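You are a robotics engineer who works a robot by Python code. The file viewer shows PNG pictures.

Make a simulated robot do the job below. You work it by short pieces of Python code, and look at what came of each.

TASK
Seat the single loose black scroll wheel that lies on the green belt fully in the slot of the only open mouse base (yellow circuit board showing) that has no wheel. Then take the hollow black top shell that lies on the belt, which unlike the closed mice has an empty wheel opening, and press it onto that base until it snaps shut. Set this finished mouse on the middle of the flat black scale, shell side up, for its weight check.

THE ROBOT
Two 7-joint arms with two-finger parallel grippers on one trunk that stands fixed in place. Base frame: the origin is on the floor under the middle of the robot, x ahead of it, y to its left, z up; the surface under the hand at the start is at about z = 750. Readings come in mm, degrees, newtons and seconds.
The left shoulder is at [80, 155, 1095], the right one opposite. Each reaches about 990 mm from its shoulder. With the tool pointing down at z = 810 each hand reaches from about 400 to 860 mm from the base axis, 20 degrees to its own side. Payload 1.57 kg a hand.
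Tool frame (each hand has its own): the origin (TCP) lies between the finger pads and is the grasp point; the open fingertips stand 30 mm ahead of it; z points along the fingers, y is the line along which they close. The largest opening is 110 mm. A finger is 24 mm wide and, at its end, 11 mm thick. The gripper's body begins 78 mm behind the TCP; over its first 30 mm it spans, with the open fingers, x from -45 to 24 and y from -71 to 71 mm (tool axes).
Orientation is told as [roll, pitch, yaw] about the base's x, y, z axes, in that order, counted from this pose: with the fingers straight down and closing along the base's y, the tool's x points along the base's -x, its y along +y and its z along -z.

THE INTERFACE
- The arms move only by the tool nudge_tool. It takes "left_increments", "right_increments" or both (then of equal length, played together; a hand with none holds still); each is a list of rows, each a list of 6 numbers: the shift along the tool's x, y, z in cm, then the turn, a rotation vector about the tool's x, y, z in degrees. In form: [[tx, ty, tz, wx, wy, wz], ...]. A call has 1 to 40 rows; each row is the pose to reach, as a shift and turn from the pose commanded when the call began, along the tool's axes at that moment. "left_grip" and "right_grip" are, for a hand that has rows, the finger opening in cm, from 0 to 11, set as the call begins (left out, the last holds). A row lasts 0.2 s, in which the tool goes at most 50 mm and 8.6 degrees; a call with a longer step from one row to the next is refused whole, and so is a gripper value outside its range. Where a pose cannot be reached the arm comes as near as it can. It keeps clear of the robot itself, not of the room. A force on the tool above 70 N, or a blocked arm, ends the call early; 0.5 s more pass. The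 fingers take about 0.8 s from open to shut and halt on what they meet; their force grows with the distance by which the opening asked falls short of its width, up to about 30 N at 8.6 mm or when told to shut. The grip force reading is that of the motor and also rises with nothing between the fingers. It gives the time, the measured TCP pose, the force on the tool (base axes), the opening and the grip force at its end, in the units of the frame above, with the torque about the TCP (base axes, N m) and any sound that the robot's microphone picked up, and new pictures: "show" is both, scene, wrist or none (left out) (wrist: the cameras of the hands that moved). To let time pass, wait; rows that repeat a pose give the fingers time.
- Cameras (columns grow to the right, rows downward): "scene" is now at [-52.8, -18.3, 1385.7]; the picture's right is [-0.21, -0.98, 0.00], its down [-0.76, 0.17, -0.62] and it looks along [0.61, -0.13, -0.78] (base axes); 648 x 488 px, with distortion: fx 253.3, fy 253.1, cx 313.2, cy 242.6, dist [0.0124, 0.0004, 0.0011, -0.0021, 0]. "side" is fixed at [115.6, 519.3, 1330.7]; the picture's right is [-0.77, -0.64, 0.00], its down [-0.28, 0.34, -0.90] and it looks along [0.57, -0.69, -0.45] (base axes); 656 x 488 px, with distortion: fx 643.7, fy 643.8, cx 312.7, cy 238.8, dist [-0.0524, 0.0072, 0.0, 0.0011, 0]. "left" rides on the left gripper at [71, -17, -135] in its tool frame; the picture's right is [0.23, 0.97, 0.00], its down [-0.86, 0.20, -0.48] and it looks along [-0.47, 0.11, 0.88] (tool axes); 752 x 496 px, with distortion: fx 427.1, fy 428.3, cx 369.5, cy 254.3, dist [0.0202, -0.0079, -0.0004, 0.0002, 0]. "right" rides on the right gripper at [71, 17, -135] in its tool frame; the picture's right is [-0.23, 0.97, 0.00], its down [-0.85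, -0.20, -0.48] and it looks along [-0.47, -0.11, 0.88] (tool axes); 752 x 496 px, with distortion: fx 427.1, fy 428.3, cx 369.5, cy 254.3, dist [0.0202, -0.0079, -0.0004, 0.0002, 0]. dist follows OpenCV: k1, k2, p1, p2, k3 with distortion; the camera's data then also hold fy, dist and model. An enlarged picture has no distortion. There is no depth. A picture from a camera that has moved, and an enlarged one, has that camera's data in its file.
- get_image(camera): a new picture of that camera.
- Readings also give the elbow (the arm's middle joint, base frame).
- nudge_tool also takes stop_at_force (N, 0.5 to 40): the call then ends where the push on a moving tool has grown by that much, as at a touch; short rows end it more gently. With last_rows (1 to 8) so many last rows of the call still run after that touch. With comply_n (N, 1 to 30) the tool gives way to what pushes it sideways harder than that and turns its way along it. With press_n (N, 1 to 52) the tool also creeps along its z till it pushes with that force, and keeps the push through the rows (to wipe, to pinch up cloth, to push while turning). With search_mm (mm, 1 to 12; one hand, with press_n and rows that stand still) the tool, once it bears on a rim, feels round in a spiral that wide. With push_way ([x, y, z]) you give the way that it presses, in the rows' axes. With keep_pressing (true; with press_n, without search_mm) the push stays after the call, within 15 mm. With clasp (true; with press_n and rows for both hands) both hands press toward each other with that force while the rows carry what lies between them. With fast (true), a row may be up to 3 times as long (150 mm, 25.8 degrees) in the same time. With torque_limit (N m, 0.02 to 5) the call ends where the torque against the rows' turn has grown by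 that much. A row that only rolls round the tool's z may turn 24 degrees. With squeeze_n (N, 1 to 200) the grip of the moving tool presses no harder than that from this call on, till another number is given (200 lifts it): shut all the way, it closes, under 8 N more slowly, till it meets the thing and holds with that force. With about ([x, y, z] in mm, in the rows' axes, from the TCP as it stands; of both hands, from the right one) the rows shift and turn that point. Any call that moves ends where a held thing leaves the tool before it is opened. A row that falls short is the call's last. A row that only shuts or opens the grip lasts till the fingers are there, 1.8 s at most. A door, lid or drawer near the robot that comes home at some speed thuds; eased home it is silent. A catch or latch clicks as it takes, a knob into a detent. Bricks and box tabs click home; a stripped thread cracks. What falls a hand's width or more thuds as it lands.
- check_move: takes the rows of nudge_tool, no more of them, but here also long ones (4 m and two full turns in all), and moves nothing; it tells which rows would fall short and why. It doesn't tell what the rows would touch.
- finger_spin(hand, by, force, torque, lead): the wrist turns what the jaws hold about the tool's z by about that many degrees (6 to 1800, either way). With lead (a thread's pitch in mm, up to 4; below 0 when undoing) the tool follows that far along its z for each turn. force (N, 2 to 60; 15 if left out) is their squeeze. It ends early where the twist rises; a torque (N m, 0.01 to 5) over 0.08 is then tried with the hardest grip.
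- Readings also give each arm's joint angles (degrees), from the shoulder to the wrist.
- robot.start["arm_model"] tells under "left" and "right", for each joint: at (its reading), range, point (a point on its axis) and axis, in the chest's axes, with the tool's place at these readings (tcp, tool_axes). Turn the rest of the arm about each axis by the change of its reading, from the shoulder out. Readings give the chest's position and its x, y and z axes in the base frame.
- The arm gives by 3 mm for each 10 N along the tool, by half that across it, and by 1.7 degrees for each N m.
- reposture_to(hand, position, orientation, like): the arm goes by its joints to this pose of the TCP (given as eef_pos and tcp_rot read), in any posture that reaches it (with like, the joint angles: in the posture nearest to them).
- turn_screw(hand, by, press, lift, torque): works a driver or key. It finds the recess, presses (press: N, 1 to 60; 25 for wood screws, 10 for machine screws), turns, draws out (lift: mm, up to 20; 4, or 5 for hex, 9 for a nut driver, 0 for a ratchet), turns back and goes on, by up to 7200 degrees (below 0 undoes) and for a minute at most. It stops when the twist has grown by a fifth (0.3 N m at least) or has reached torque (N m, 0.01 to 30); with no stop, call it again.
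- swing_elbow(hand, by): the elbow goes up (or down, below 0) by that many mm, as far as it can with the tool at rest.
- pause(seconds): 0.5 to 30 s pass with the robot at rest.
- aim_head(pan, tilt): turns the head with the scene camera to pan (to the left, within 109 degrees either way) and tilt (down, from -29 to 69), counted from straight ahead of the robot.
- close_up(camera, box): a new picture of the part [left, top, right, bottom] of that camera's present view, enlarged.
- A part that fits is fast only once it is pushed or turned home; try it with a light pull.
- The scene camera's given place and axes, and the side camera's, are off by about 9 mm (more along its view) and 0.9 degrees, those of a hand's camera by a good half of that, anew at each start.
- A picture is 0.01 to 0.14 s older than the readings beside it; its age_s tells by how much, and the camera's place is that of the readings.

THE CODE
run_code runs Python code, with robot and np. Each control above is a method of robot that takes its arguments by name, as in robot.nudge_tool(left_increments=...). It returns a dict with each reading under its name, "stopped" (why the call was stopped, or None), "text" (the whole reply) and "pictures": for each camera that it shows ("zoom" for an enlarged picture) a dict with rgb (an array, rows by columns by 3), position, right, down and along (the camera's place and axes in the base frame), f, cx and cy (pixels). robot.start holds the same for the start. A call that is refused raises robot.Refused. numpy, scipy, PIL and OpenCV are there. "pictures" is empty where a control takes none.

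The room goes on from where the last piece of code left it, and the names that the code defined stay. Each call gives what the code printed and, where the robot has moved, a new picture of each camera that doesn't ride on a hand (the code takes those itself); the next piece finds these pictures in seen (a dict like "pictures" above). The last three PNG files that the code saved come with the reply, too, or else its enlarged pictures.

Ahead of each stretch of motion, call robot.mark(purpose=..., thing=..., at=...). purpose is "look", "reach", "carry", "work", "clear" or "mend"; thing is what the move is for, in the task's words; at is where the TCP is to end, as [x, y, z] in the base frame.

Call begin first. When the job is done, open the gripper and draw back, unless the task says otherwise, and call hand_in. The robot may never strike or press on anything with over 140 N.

Request:
begin()

```text
The code runs in /workdir/runs/start0.
time: 0.0
left_eef_pos: [669.2, 182.5, 1042.0]
left_tcp_rot: [0.0, -0.1, 0.0]
left_ft_force: [0.3, -0.1, -0.1]
left_torque: [0.02, 0.03, -0.01]
left_finger_gap: 110.1
left_grasp_force: 0.0
left_joint angles: [-5.7, 34.3, -8.4, 80.3, -4.9, 65.4, 0.7]
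left_elbow: [333.7, 185.4, 1395.3]
right_eef_pos: [649.5, -301.4, 1046.3]
right_tcp_rot: [0.0, 0.1, 0.0]
right_ft_force: [-0.1, -0.5, -1.6]
right_torque: [-0.01, 0.01, 0.01]
right_finger_gap: 110.1
right_grasp_force: 0.2
right_joint angles: [10.3, 31.9, -1.6, 80.4, -8.9, 65.9, -8.2]
right_elbow: [315.1, -246.4, 1395.4]
chest position: [84.7, -0.6, 1093.9]
chest axes: [[1.0, -0.0002, -0.0038], [0.0002, 1.0, 0.0003], [0.0038, -0.0003, 1.0]]
head pan, tilt: [-12.3, 51.2]
at 0 s; pictures: scene, side
```

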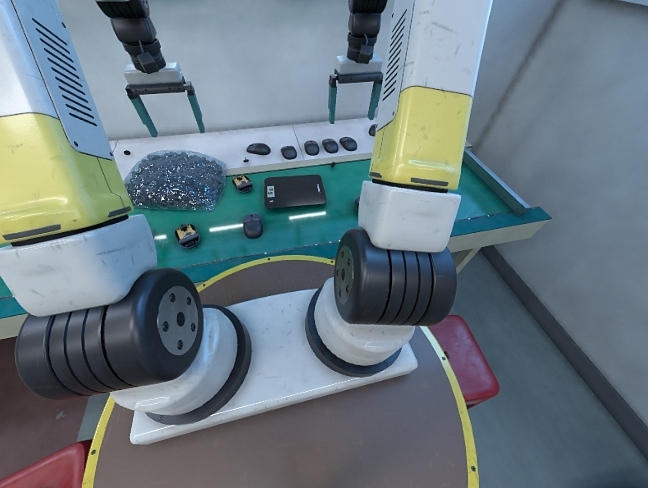

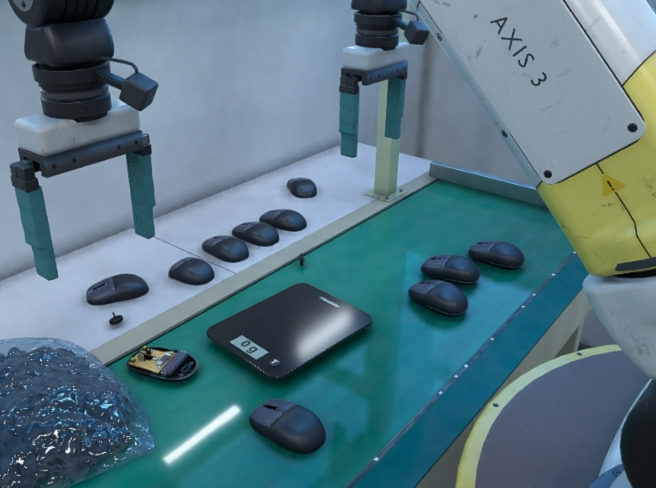

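```python
from PIL import Image
import json
print(robot.start.keys())
print(robot.start['arm_model'])
P={}
for c in ['left','right','scene','side']:
    r=robot.get_image(camera=c)
    p=r['pictures'][c]; P[c]=p
    print(c,{k:v for k,v in p.items() if k!='rgb'})
    Image.fromarray(p['rgb']).save(c+'0.png')
for c in ['left','right']:
    Image.fromarray(P[c]['rgb']).resize((1504,992),Image.LANCZOS).save(c+'0b.png')
```

```text
dict_keys(['stopped', 'text', 'time', 'left_eef_pos', 'left_tcp_rot', 'left_ft_force', 'left_torque', 'left_finger_gap', 'left_grasp_force', 'left_joint angles', 'left_elbow', 'right_eef_pos', 'right_tcp_rot', 'right_ft_force', 'right_torque', 'right_finger_gap', 'right_grasp_force', 'right_joint angles', 'right_elbow', 'chest position', 'chest axes', 'head pan, tilt', 'pictures', 'arm_model'])
{'left': {'at': [-5.66, 34.26, -8.42, 80.32, -4.88, 65.4, 0.7], 'range': [[-129.0, 129.0], [-84.0, 118.0], [-147.0, 147.0], [2.0, 147.0], [-164.0, 164.0], [-115.0, 115.0], [-172.0, 172.0]], 'point': [[-3.6, 131.4, -147.7], [-4.1, 155.3, 0.4], [61.4, 164.4, 97.7], [246.4, 184.6, 303.2], [363.7, 186.4, 292.6], [579.3, 183.7, 195.6], [579.8, 183.7, 125.6]], 'axis': [[-0.0037, 0.1596, 0.9872], [0.0993, 0.9824, -0.1585], [-0.5571, -0.0771, -0.8268], [-0.0225, 0.9967, -0.0778], [-0.912, 0.0114, 0.4101], [0.0124, 0.9999, -0.0002], [-0.0067, 0.0003, 1.0]], 'slides': [False, False, False, False, False, False, False], 'tcp': [581.0, 183.7, -47.4], 'tool_axes': [[-1.0, 0.0002, -0.0067], [0.0002, 1.0, -0.0003], [0.0067, -0.0003, -1.0]]}, 'right': {'at': [10.29, 31.86, -1.63, 80.45, -8.86, 65.93, -8.18], 'range': [[-129.0, 129.0], [-84.0, 118.0], [-147.0, 147.0], [2.0, 147.0], [-164.0, 164.0], [-115.0, 115.0], [-172.0, 172.0]], 'point': [[-3.6, -130.8, -147.6], [-4.1,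 -154.7, 0.5], [56.6, -181.5, 97.6], [230.5, -247.8, 303.1], [345.6, -270.3, 293.3], [560.0, -301.1, 198.2], [560.4, -301.1, 128.2]], 'axis': [[0.0037, 0.159, -0.9873], [0.1781, 0.9714, 0.1571], [0.5163, -0.2282, 0.8254], [0.2019, 0.9691, 0.1416], [0.9064, -0.1301, -0.4019], [0.1424, 0.9898, 0.0006], [0.0065, -0.0003, -1.0]], 'slides': [False, False, False, False, False, False, False], 'tcp': [561.6, -301.2, -44.8], 'tool_axes': [[-1.0, 0.0001, -0.0065], [0.0001, 1.0, -0.0003], [0.0065, -0.0003, -1.0]]}}
left {'position': array([ 598.2,  166.3, 1180.1]), 'right': array([-2.262e-01,  9.740e-01,  9.000e-04]), 'down': array([0.8555, 0.1983, 0.4783]), 'along': array([ 0.4657,  0.109 , -0.8782]), 'f': 427.1, 'cx': 369.5, 'cy': 254.3, 'fy': 428.3, 'dist': array([ 0.0202, -0.0079, -0.0004,  0.0002,  0.    ]), 'model': 'radial', 'age_s': 0.047}
right {'position': array([ 579.1, -284.9, 1180.5]), 'right': array([ 2.269e-01,  9.739e-01, -4.000e-04]), 'down': array([ 0.8555, -0.1992,  0.478 ]), 'along': array([ 0.4655, -0.1087, -0.8784]), 'f': 427.1, 'cx': 369.5, 'cy': 254.3, 'fy': 428.3, 'dist': array([ 0.0202, -0.0079, -0.0004,  0.0002,  0.    ]), 'model': 'radial', 'age_s': 0.046}
scene {'position': array([ -52.8,  -18.3, 1385.7]), 'right': array([-2.138e-01, -9.769e-01,  5.000e-04]), 'down': array([-0.7634,  0.1667, -0.6241]), 'along': array([ 0.6096, -0.1338, -0.7814]), 'f': 253.3, 'cx': 313.2, 'cy': 242.6, 'fy': 253.1, 'dist': array([ 0.0124,  0.0004,  0.0011, -0.0021,  0.    ]), 'model': 'radial', 'age_s': 0.036}
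side {'position': array([ 115.6,  519.3, 1330.7]), 'right': array([-0.7694, -0.6387,  0.    ]), 'down': array([-0.2849,  0.3432, -0.895 ]), 'along': array([ 0.5717, -0.6886, -0.4461]), 'f': 643.7, 'cx': 312.7, 'cy': 238.8, 'fy': 643.8, 'dist': array([-0.0524,  0.0072,  0.    ,  0.0011,  0.    ]), 'model': 'radial', 'age_s': 0.054}
at 0 s; pictures: side0.png, left0b.png, right0b.png
```

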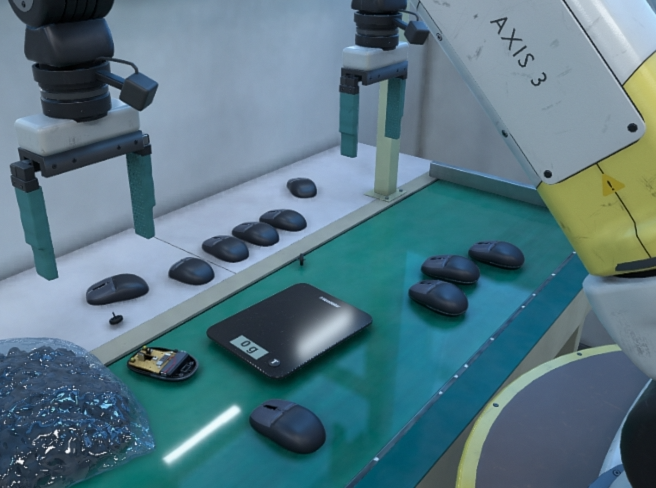

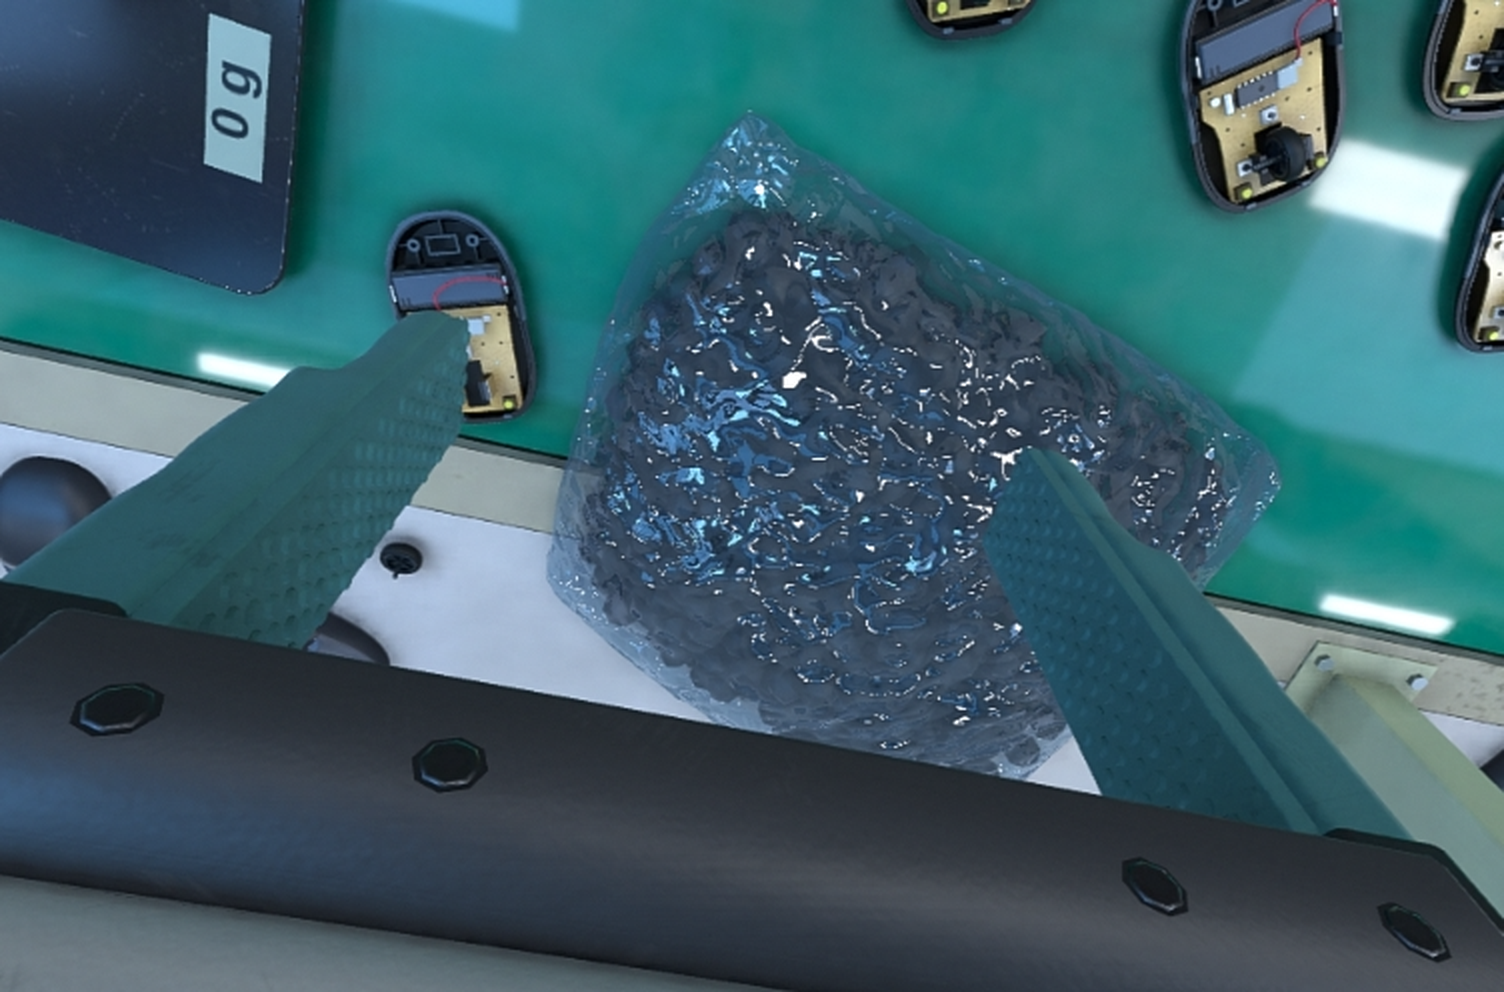

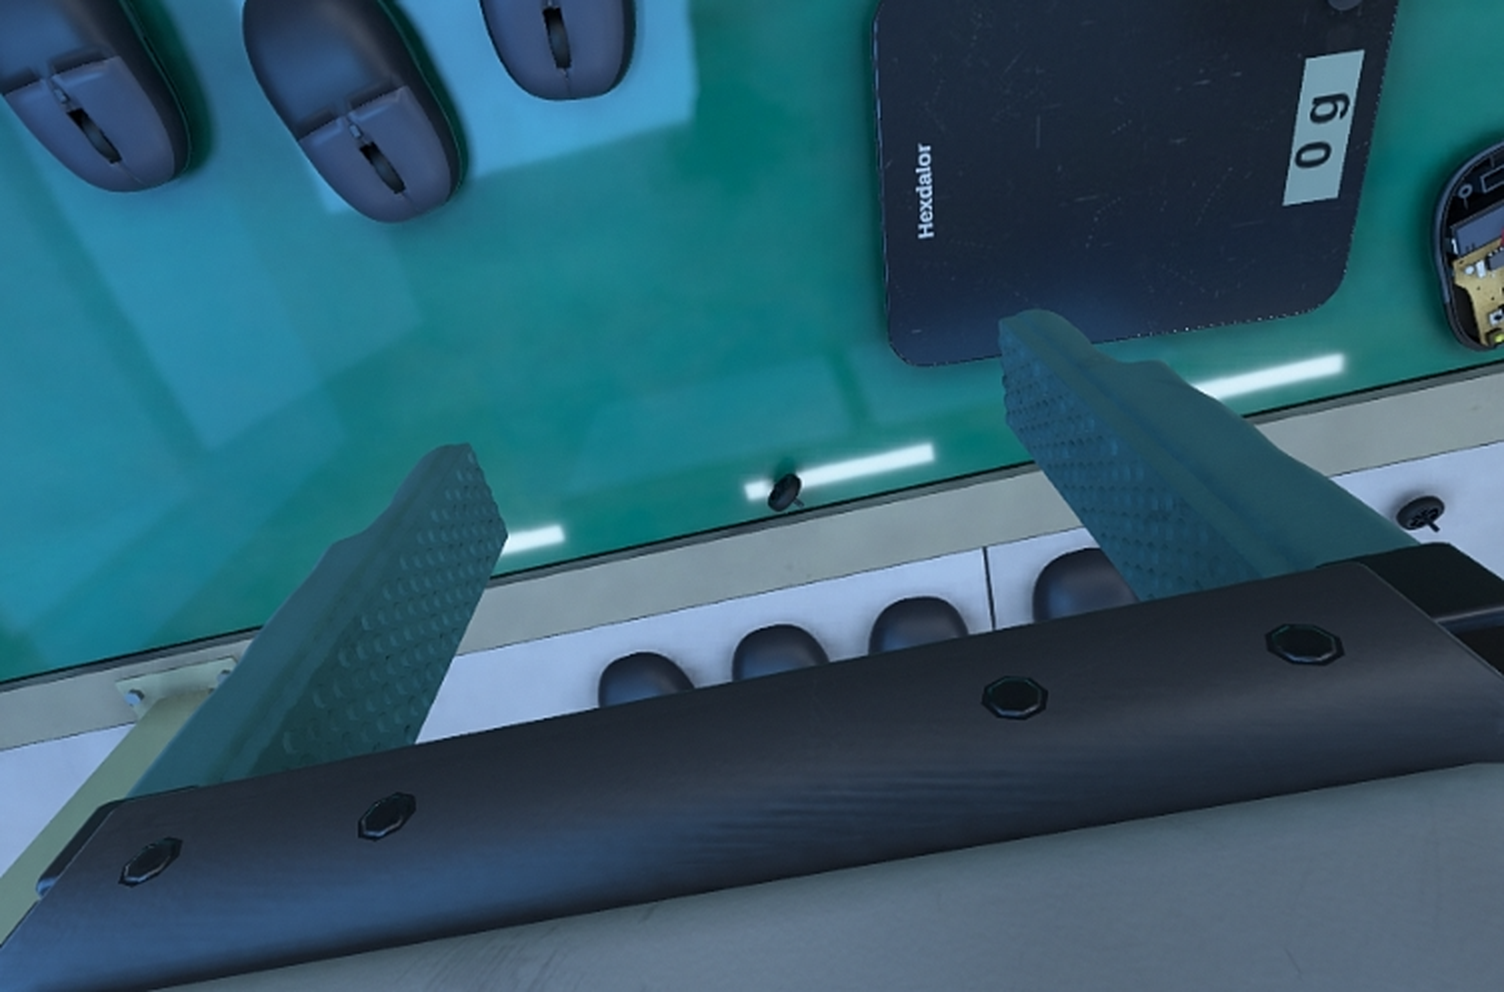

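```python
def zoom(cam,box,name):
    r=robot.close_up(camera=cam,box=box)
    p=r['pictures']['zoom']
    Image.fromarray(p['rgb']).save(name+'.png')
    print(name,p['rgb'].shape,{k:v for k,v in p.items() if k!='rgb'})
    return p
Z={}
Z['rw']=zoom('right',[362,221,422,271],'z_rw')
Z['sw']=zoom('side',[277,242,327,282],'z_sw')
Z['sb']=zoom('side',[115,325,215,400],'z_sb')
```

```text
z_rw (497, 752, 3) {'position': array([ 579.1, -284.9, 1180.5]), 'right': array([ 2.269e-01,  9.739e-01, -4.000e-04]), 'down': array([ 0.8555, -0.1992,  0.478 ]), 'along': array([ 0.4655, -0.1087, -0.8784]), 'f': 4255.3, 'cx': 151.7, 'cy': 330.7, 'age_s': 0.046}
z_sw (489, 656, 3) {'position': array([ 115.6,  519.3, 1330.7]), 'right': array([-0.7694, -0.6387,  0.    ]), 'down': array([-0.2849,  0.3432, -0.895 ]), 'along': array([ 0.5717, -0.6886, -0.4461]), 'f': 7855.8, 'cx': 458.5, 'cy': -39.1, 'age_s': 0.054}
z_sb (489, 656, 3) {'position': array([ 115.6,  519.3, 1330.7]), 'right': array([-0.7694, -0.6387,  0.    ]), 'down': array([-0.2849,  0.3432, -0.895 ]), 'along': array([ 0.5717, -0.6886, -0.4461]), 'f': 4128.1, 'cx': 1281.9, 'cy': -554.2, 'age_s': 0.054}
at 0 s; pictures: z_rw.png, z_sw.png, z_sb.png
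```

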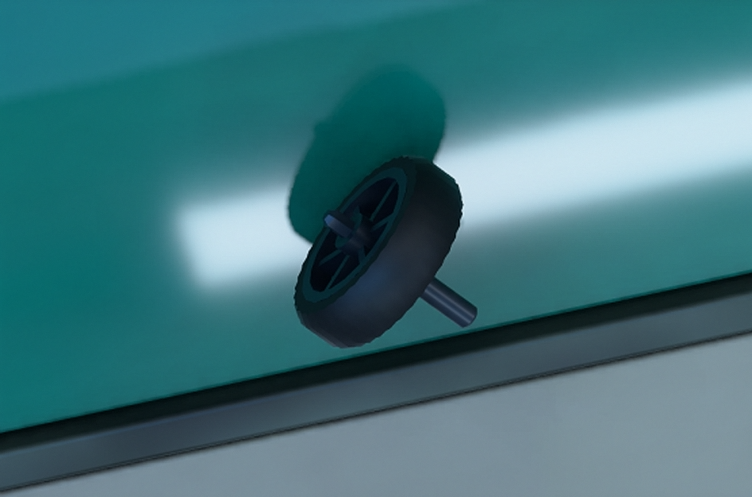

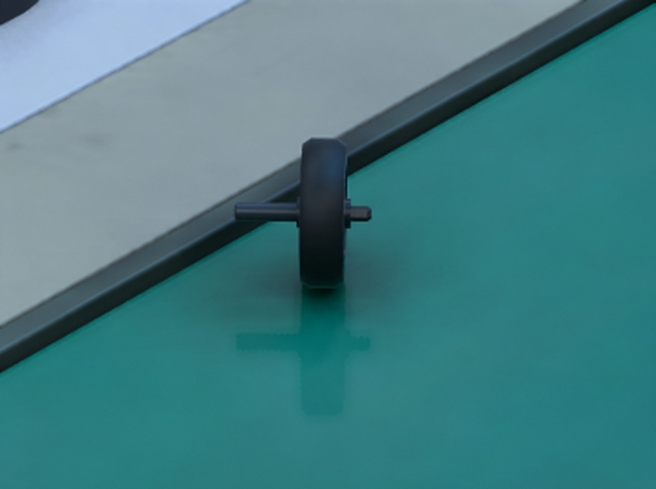

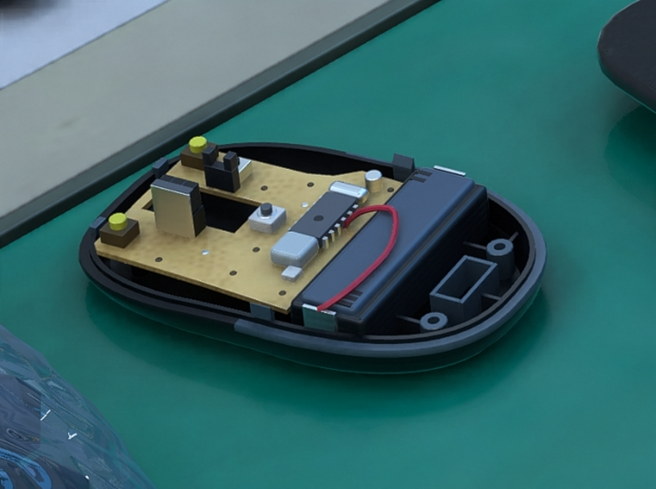

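```python
Z['lb2']=zoom('left',[595,40,685,110],'z_lb2')
Z['lb']=zoom('left',[175,100,295,220],'z_lb')
Z['ss']=zoom('side',[237,388,337,463],'z_ss')
```

```text
z_lb2 (497, 752, 3) {'position': array([ 598.2,  166.3, 1180.1]), 'right': array([-2.262e-01,  9.740e-01,  9.000e-04]), 'down': array([0.8555, 0.1983, 0.4783]), 'along': array([ 0.4657,  0.109 , -0.8782]), 'f': 3061.7, 'cx': -1544.2, 'cy': 1517.4, 'age_s': 0.047}
z_lb (497, 752, 3) {'position': array([ 598.2,  166.3, 1180.1]), 'right': array([-2.262e-01,  9.740e-01,  9.000e-04]), 'down': array([0.8555, 0.1983, 0.4783]), 'along': array([ 0.4657,  0.109 , -0.8782]), 'f': 1779.4, 'cx': 934.3, 'cy': 638.7, 'age_s': 0.047}
z_ss (489, 656, 3) {'position': array([ 115.6,  519.3, 1330.7]), 'right': array([-0.7694, -0.6387,  0.    ]), 'down': array([-0.2849,  0.3432, -0.895 ]), 'along': array([ 0.5717, -0.6886, -0.4461]), 'f': 4128.1, 'cx': 494.8, 'cy': -959.4, 'age_s': 0.054}
at 0 s; pictures: z_lb2.png, z_lb.png, z_ss.png
```

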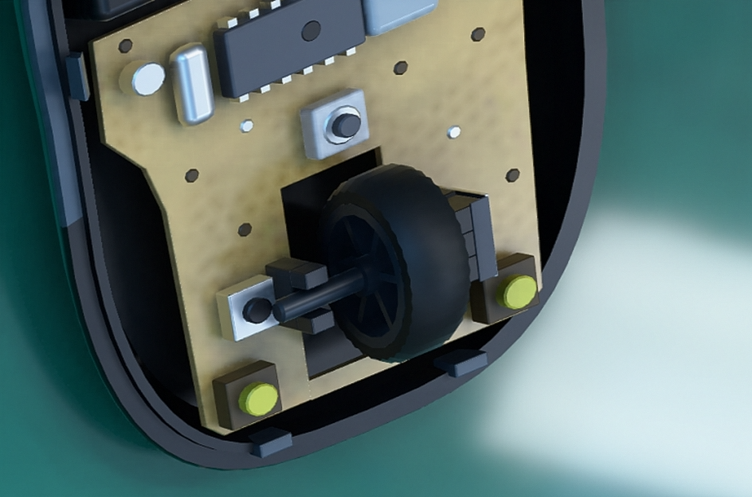

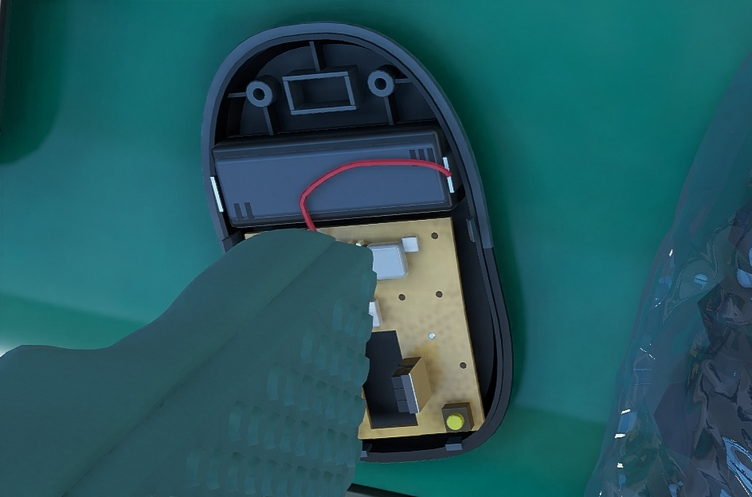

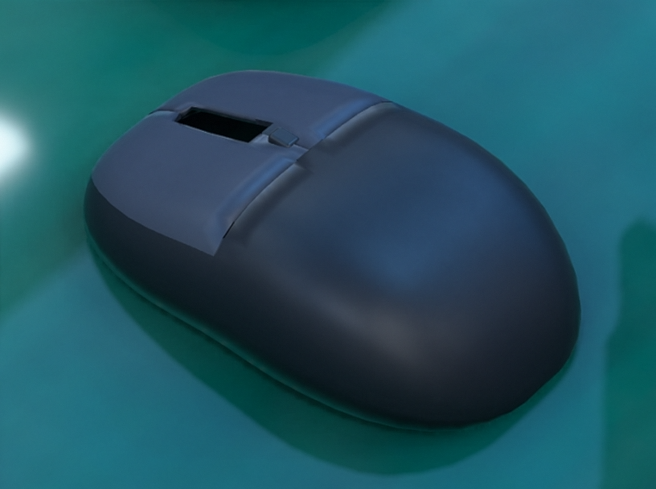

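```python
import cv2
from scipy.spatial.transform import Rotation as Rot
np.set_printoptions(precision=2,suppress=True,linewidth=150)
def ray(p,u,v):
    fy=p.get('fy',p['f'])
    if 'dist' in p and p['dist'] is not None:
        K=np.array([[p['f'],0,p['cx']],[0,fy,p['cy']],[0,0,1.]])
        x,y=cv2.undistortPoints(np.array([[[u,v]]],float),K,np.array(p['dist'],float))[0,0]
    else:
        x,y=(u-p['cx'])/p['f'],(v-p['cy'])/fy
    d=np.array(p['along'])+x*np.array(p['right'])+y*np.array(p['down'])
    return np.array(p['position'],float),d/np.linalg.norm(d)
def onz(p,u,v,z):
    o,d=ray(p,u,v); return o+d*(z-o[2])/d[2]
def proj(p,X):
    X=np.atleast_2d(X).astype(float)-np.array(p['position'])
    c=np.stack([X@np.array(p['right']),X@np.array(p['down']),X@np.array(p['along'])],1)
    K=np.array([[p['f'],0,p['cx']],[0,p.get('fy',p['f']),p['cy']],[0,0,1.]])
    uv,_=cv2.projectPoints(c,np.zeros(3),np.zeros(3),K,np.array(p.get('dist',np.zeros(5)),float))
    return uv[:,0]
def tri(*obs):
    A=np.zeros((3,3));b=np.zeros(3);rs=[]
    for p,u,v in obs:
        o,d=ray(p,u,v);M=np.eye(3)-np.outer(d,d);A+=M;b+=M@o;rs.append((o,d))
    X=np.linalg.solve(A,b)
    return X,[float(np.round(np.linalg.norm(np.cross(X-o,d)),2)) for o,d in rs]
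print('long end',tri((Z['rw'],470,317),(Z['sw'],236,212)))
print('short end',tri((Z['rw'],329,218),(Z['sw'],372,213)))
print('ctr',tri((Z['rw'],378,252),(Z['sw'],323,213)))
print('LED left', tri((Z['lb'],455,422),(Z['sb'],118,219)))
for z in (750,760):
    print(z,onz(Z['rw'],470,317,z),onz(Z['rw'],329,218,z),onz(Z['rw'],378,252,z))
print('shell',onz(Z['ss'],330,260,765), onz(P['scene'],253,226,765))
print('base',onz(Z['sb'],310,260,760), onz(P['scene'],243,183,760),onz(Z['lb'],350,230,760))
Z['sb2']=zoom('side',[130,340,165,366],'z_sb2')
Z['rb']=zoom('right',[692,70,752,180],'z_rb')
Z['cb']=zoom('scene',[160,140,340,260],'z_cb')
```

```text
long end (array([ 828.96, -298.67,  740.71]), [9.73, 9.73])
short end (array([ 811.99, -312.  ,  741.22]), [9.77, 9.77])
ctr (array([ 818.04, -307.35,  740.86]), [9.91, 9.91])
LED left (array([796.76,  94.71, 755.48]), [11.26, 11.26])
750 [ 813.79 -302.13  750.  ] [ 797.62 -315.26  750.  ] [ 803.14 -310.72  750.  ]
760 [ 808.34 -301.73  760.  ] [ 792.54 -314.56  760.  ] [ 797.93 -310.12  760.  ]
shell [528.25  72.04 765.  ] [542.53  54.57 765.  ]
base [754.15  88.   760.  ] [783.14  77.17 760.  ] [744.2   57.33 760.  ]
z_sb2 (489, 656, 3) {'position': array([ 115.6,  519.3, 1330.7]), 'right': array([-0.77, -0.64,  0.  ]), 'down': array([-0.28,  0.34, -0.9 ]), 'along': array([ 0.57, -0.69, -0.45]), 'f': 9592.3, 'cx': 2805.3, 'cy': -1467.7, 'age_s': 0.054}
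z_rb (497, 752, 3) {'position': array([ 579.1, -284.9, 1180.5]), 'right': array([ 0.23,  0.97, -0.  ]), 'down': array([ 0.86, -0.2 ,  0.48]), 'along': array([ 0.47, -0.11, -0.88]), 'f': 1955.4, 'cx': -1006.9, 'cy': 831.6, 'age_s': 0.046}
z_cb (488, 648, 3) {'position': array([ -52.8,  -18.3, 1385.7]), 'right': array([-0.21, -0.98,  0.  ]), 'down': array([-0.76,  0.17, -0.62]), 'along': array([ 0.61, -0.13, -0.78]), 'f': 917.7, 'cx': 550.5, 'cy': 398.1, 'age_s': 0.036}
at 0 s; pictures: z_sb2.png, z_rb.png, z_cb.png
```

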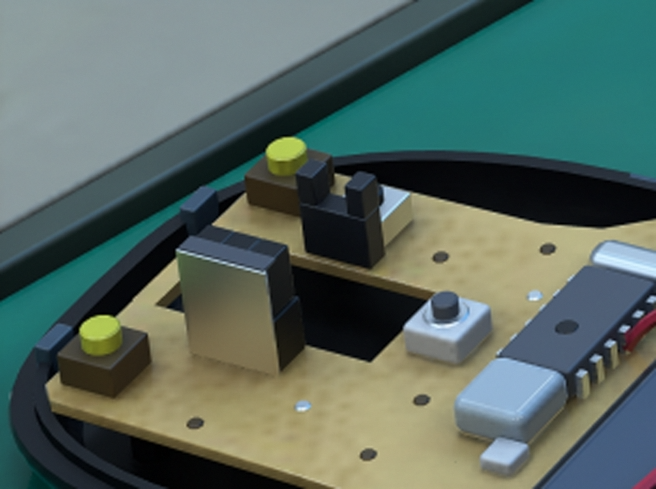

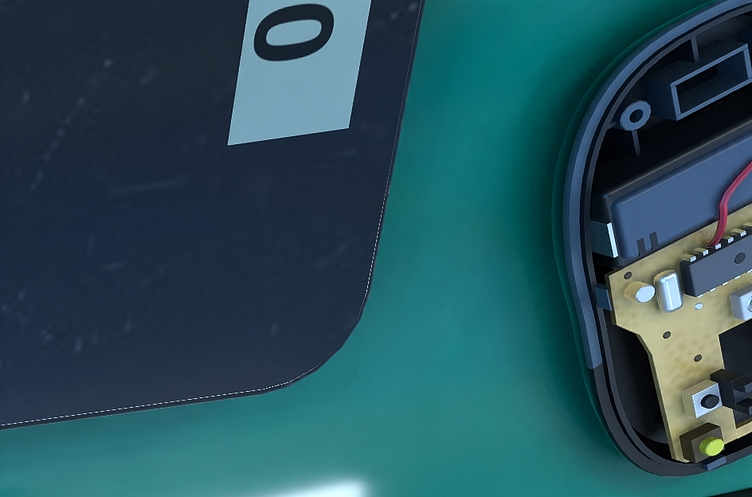

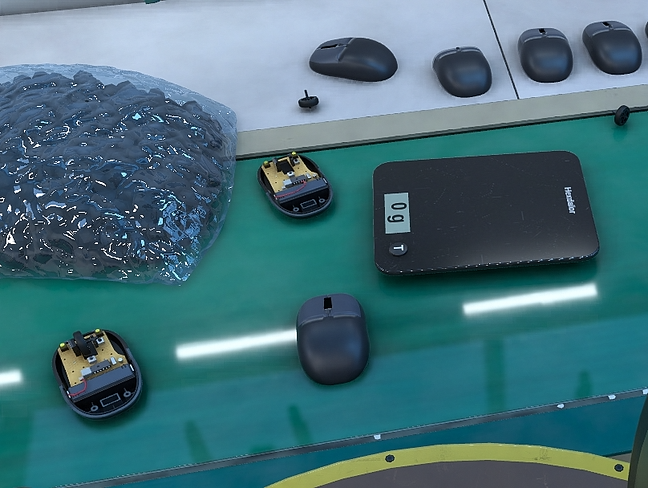

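```python
Z['lb3']=zoom('left',[222,172,262,212],'z_lb3')
Z['lb4']=zoom('left',[615,55,670,95],'z_lb4')
Z['lb5']=zoom('left',[707,10,752,60],'z_lb5')
```

```text
z_lb3 (497, 752, 3) {'position': array([ 598.2,  166.3, 1180.1]), 'right': array([-0.23,  0.97,  0.  ]), 'down': array([0.86, 0.2 , 0.48]), 'along': array([ 0.47,  0.11, -0.88]), 'f': 5334.4, 'cx': 1964.7, 'cy': 1022.5, 'age_s': 0.047}
z_lb4 (497, 752, 3) {'position': array([ 598.2,  166.3, 1180.1]), 'right': array([-0.23,  0.97,  0.  ]), 'down': array([0.86, 0.2 , 0.48]), 'along': array([ 0.47,  0.11, -0.88]), 'f': 5345.3, 'cx': -3007.9, 'cy': 2463.9, 'age_s': 0.047}
z_lb5 (497, 752, 3) {'position': array([ 598.2,  166.3, 1180.1]), 'right': array([-0.23,  0.97,  0.  ]), 'down': array([0.86, 0.2 , 0.48]), 'along': array([ 0.47,  0.11, -0.88]), 'f': 4304.5, 'cx': -3119.8, 'cy': 2422.9, 'age_s': 0.047}
at 0 s; pictures: z_lb3.png, z_lb4.png, z_lb5.png
```

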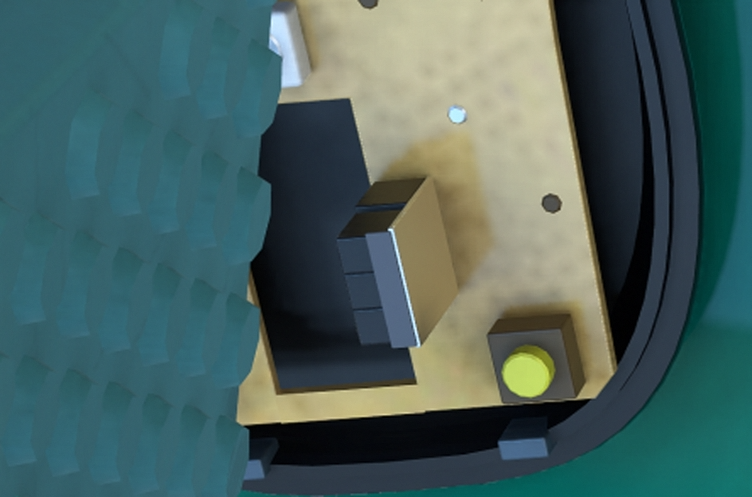

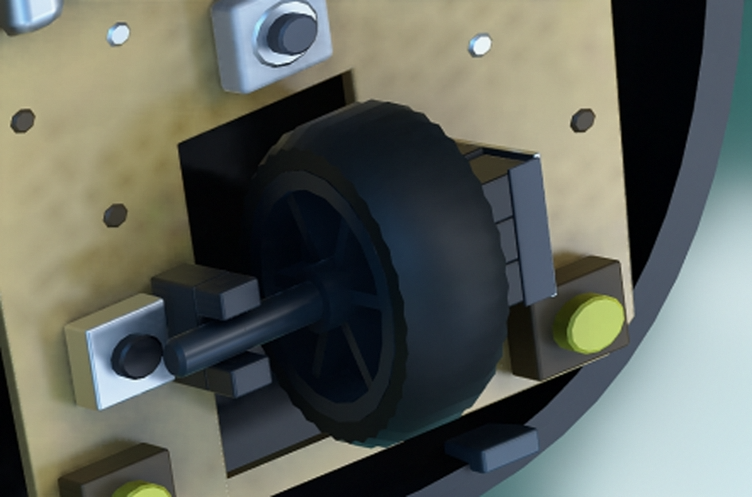

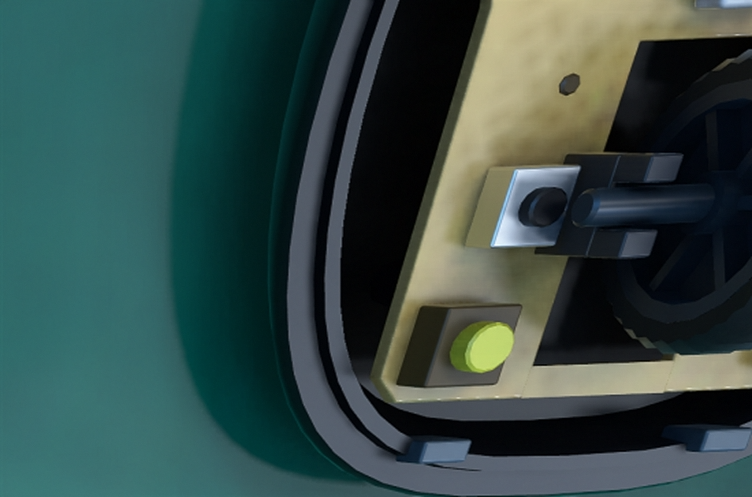

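```python
Z['sfl']=zoom('side',[0,150,190,290],'z_sfl')
Z['sfr']=zoom('side',[310,75,430,165],'z_sfr')
Z['cfr']=zoom('scene',[305,65,395,133],'z_cfr')
```

```text
z_sfl (489, 656, 3) {'position': array([ 115.6,  519.3, 1330.7]), 'right': array([-0.77, -0.64,  0.  ]), 'down': array([-0.28,  0.34, -0.9 ]), 'along': array([ 0.57, -0.69, -0.45]), 'f': 2172.4, 'cx': 1071.0, 'cy': 308.8, 'age_s': 0.054}
z_sfr (489, 656, 3) {'position': array([ 115.6,  519.3, 1330.7]), 'right': array([-0.77, -0.64,  0.  ]), 'down': array([-0.28,  0.34, -0.9 ]), 'along': array([ 0.57, -0.69, -0.45]), 'f': 3468.2, 'cx': 18.2, 'cy': 886.3, 'age_s': 0.054}
z_cfr (488, 648, 3) {'position': array([ -52.8,  -18.3, 1385.7]), 'right': array([-0.21, -0.98,  0.  ]), 'down': array([-0.76,  0.17, -0.62]), 'along': array([ 0.61, -0.13, -0.78]), 'f': 1824.6, 'cx': 58.4, 'cy': 1276.5, 'age_s': 0.036}
at 0 s; pictures: z_sfl.png, z_sfr.png, z_cfr.png
```

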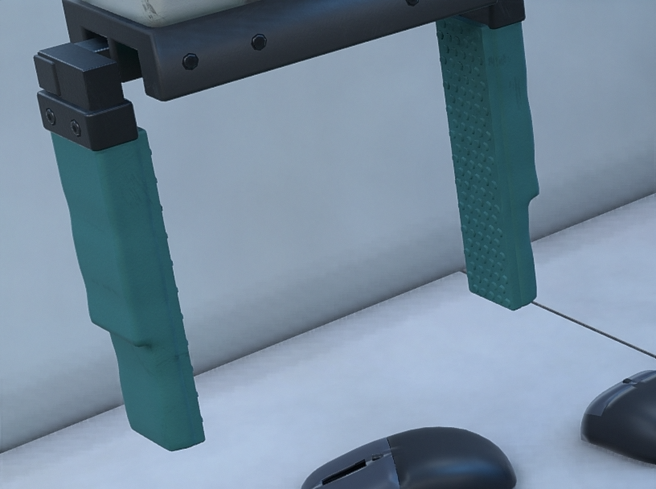

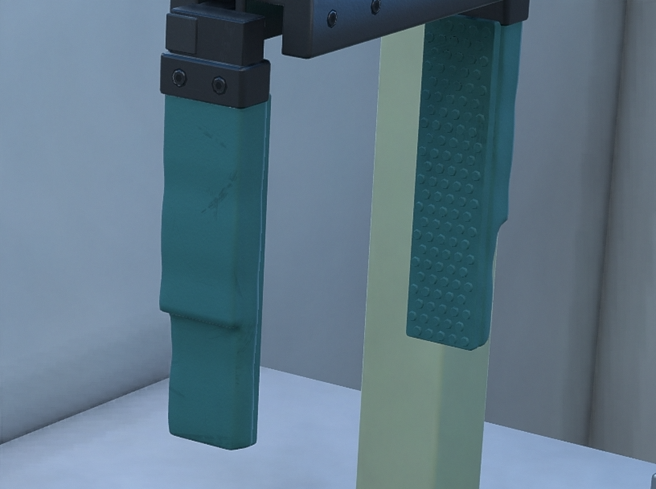

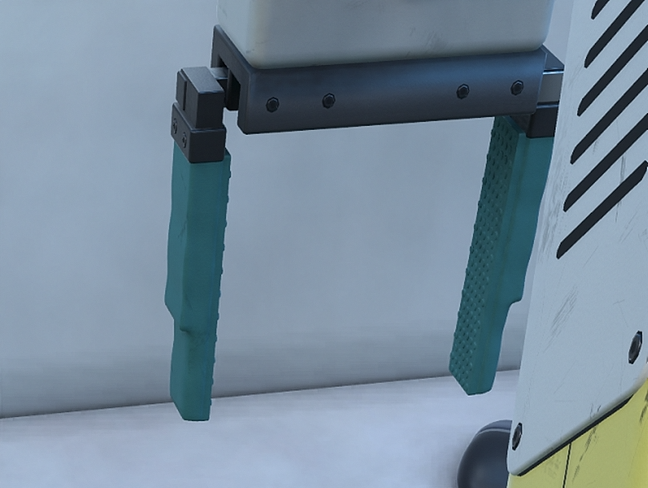

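```python
def zq(cam,box):
    r=robot.close_up(camera=cam,box=[float(b) for b in box])
    p=dict(r['pictures']['zoom']); p['cam']=cam
    return p
for k,p in Z.items():
    p['cam']={'r':'right','l':'left','s':'side','c':'scene'}[k[0]]
for k,p in P.items(): p['cam']=k
Z['ld']=zq('left',[60,0,200,100])
Z['rd']=zq('right',[600,15,730,110])
Z['sd']=zq('side',[215,322,285,372])
Z['cd']=zq('scene',[252,178,290,206])
def quad(p):
    g=cv2.GaussianBlur(p['rgb'][:,:,1].astype(np.float32),(0,0),1)
    h,w=g.shape
    c=g[h//2-150:h//2+150,w//2-150:w//2+150]
    t=(np.percentile(c,95)+np.percentile(c,15))/2+10
    n,lab,st,ce=cv2.connectedComponentsWithStats((g>t).astype(np.uint8))
    i=min([i for i in range(1,n) if st[i,4]>3000],key=lambda i:np.hypot(ce[i,0]-w/2,ce[i,1]-h/2))
    cn=max(cv2.findContours((lab==i).astype(np.uint8),cv2.RETR_EXTERNAL,cv2.CHAIN_APPROX_NONE)[0],key=len)
    return cv2.approxPolyDP(cv2.convexHull(cn),12,True)[:,0]
ims=[]
for k in ['ld','rd','sd','cd']:
    q=quad(Z[k]);print(k,q.tolist())
    im=Z[k]['rgb'].copy()
    for a in q: cv2.circle(im,tuple(int(x) for x in a),5,(255,0,0),1)
    ims.append(cv2.copyMakeBorder(im,0,500-im.shape[0],0,760-im.shape[1],0))
Image.fromarray(np.vstack([np.hstack(ims[:2]),np.hstack(ims[2:])])).save('m.png')
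Z['cfl']=zoom('scene',[110,65,215,143],'z_cfl');Z['cfl']['cam']='scene'
Z['rf1']=zq('right',[185,205,275,295]);Z['rf2']=zq('right',[480,140,570,230])
Z['lf1']=zq('left',[165,140,255,230]);Z['lf2']=zq('left',[475,205,565,295])
ims=[cv2.copyMakeBorder(Z[k]['rgb'],0,3,0,8,0) for k in ['rf1','rf2','lf1','lf2']]
Image.fromarray(np.vstack([np.hstack(ims[:2]),np.hstack(ims[2:])])).save('m2.png')
print(robot.get_image(camera='left')['text'])
```

```text
ld [[252, 35], [401, 88], [376, 450], [237, 404]]
rd [[462, 54], [395, 435], [257, 455], [313, 78]]
sd [[139, 195], [253, 135], [499, 292], [384, 357]]
cd [[366, 148], [375, 316], [271, 324], [266, 155]]
z_cfl (488, 648, 3) {'position': array([ -52.8,  -18.3, 1385.7]), 'right': array([-0.21, -0.98,  0.  ]), 'down': array([-0.76,  0.17, -0.62]), 'along': array([ 0.61, -0.13, -0.78]), 'f': 1588.5, 'cx': 1256.4, 'cy': 1106.6, 'age_s': 0.036}
taken
at 0 s; pictures: m.png, z_cfl.png, m2.png
```

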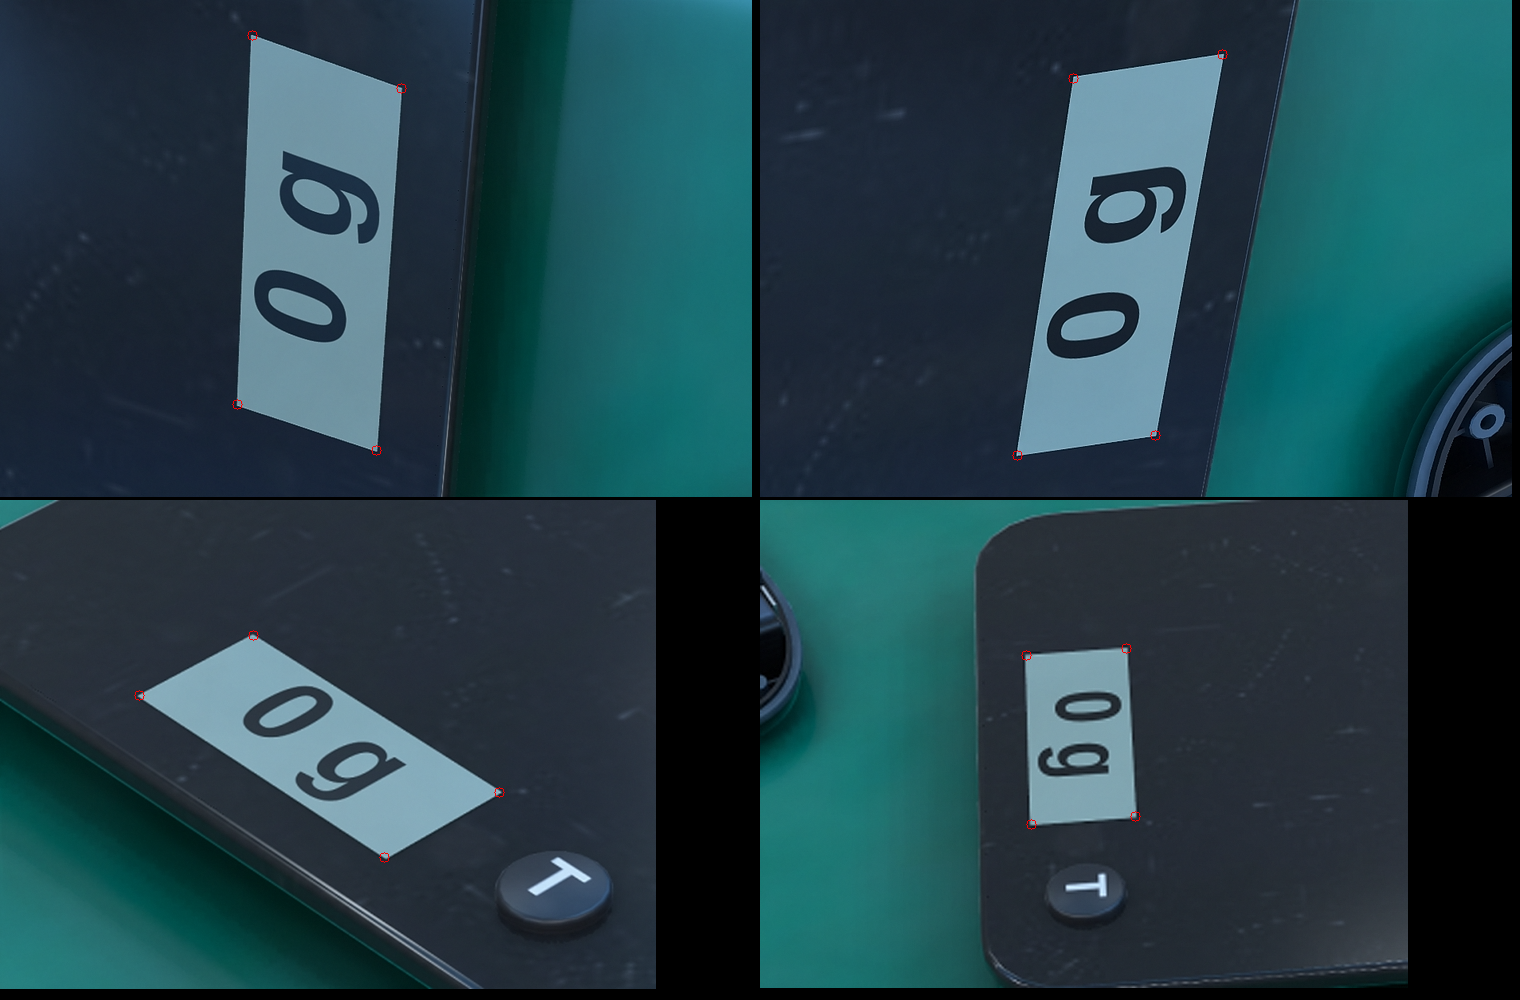

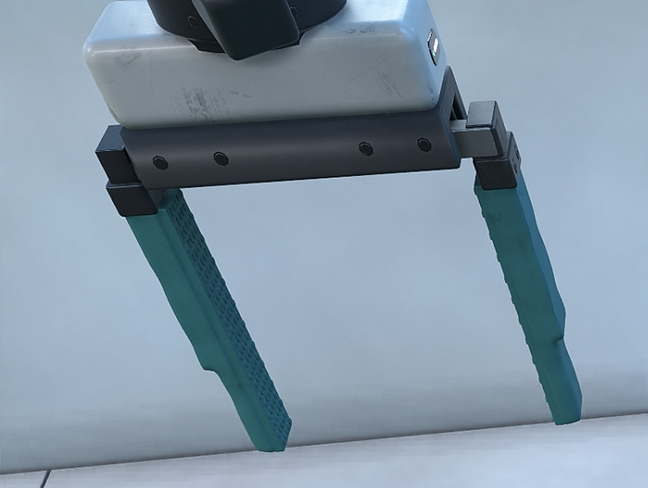

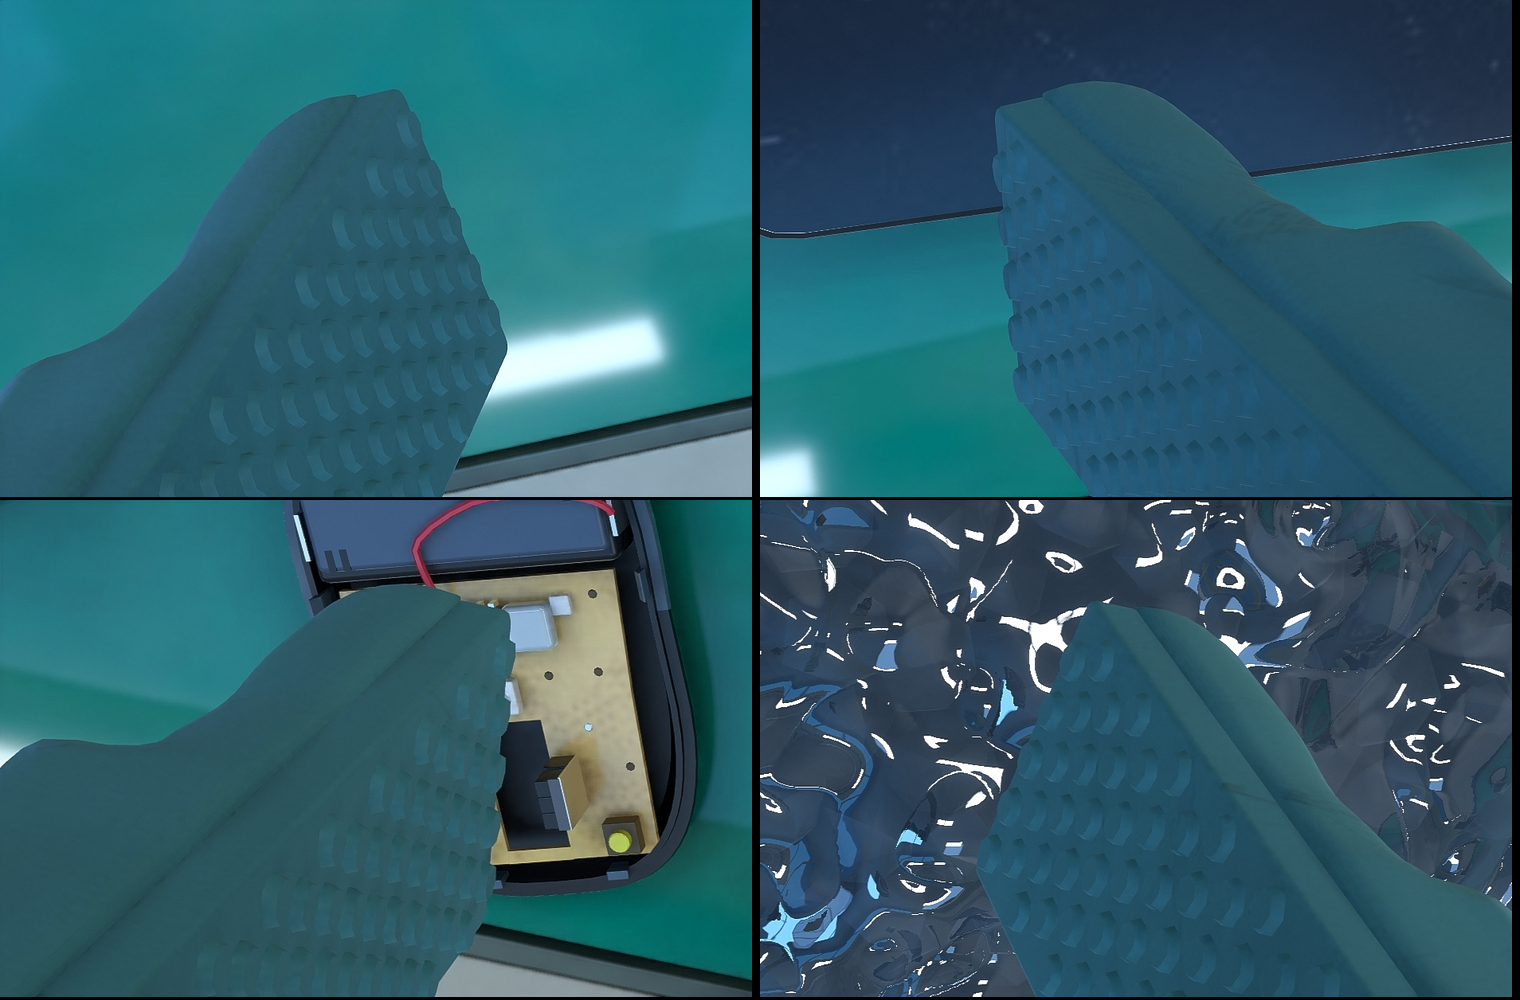

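```python
def mosaic(ps,name,cols=2):
    ims=[(p['rgb'] if isinstance(p,dict) else p) for p in ps]
    ims=[cv2.copyMakeBorder(im,0,500-im.shape[0],0,760-im.shape[1],0) for im in ims]
    while len(ims)%cols: ims.append(np.zeros_like(ims[0]))
    Image.fromarray(np.vstack([np.hstack(ims[i:i+cols]) for i in range(0,len(ims),cols)])).save(name+'.png')
def bright(p,g=0.6):
    im=p['rgb'] if isinstance(p,dict) else p
    return (255*(im/255.)**g).astype(np.uint8)
Z['lo']=zq('left',[160,250,240,310]);Z['ro']=zq('right',[672,227,752,287]);Z['so']=zq('side',[85,295,145,340]);Z['co']=zq('scene',[217,150,277,196])
mosaic([bright(Z[k]) for k in ['lo','ro','so','co']],'m')
Z['rp']=zq('right',[45,315,135,375]);Z['sp']=zq('side',[355,175,415,220]);Z['lq']=zq('left',[445,0,525,50]);Z['cq']=zq('scene',[165,218,210,252])
mosaic([Z[k] for k in ['rp','sp','lq','cq']],'m2')
```

```text
at 0 s; pictures: m.png, m2.png
```

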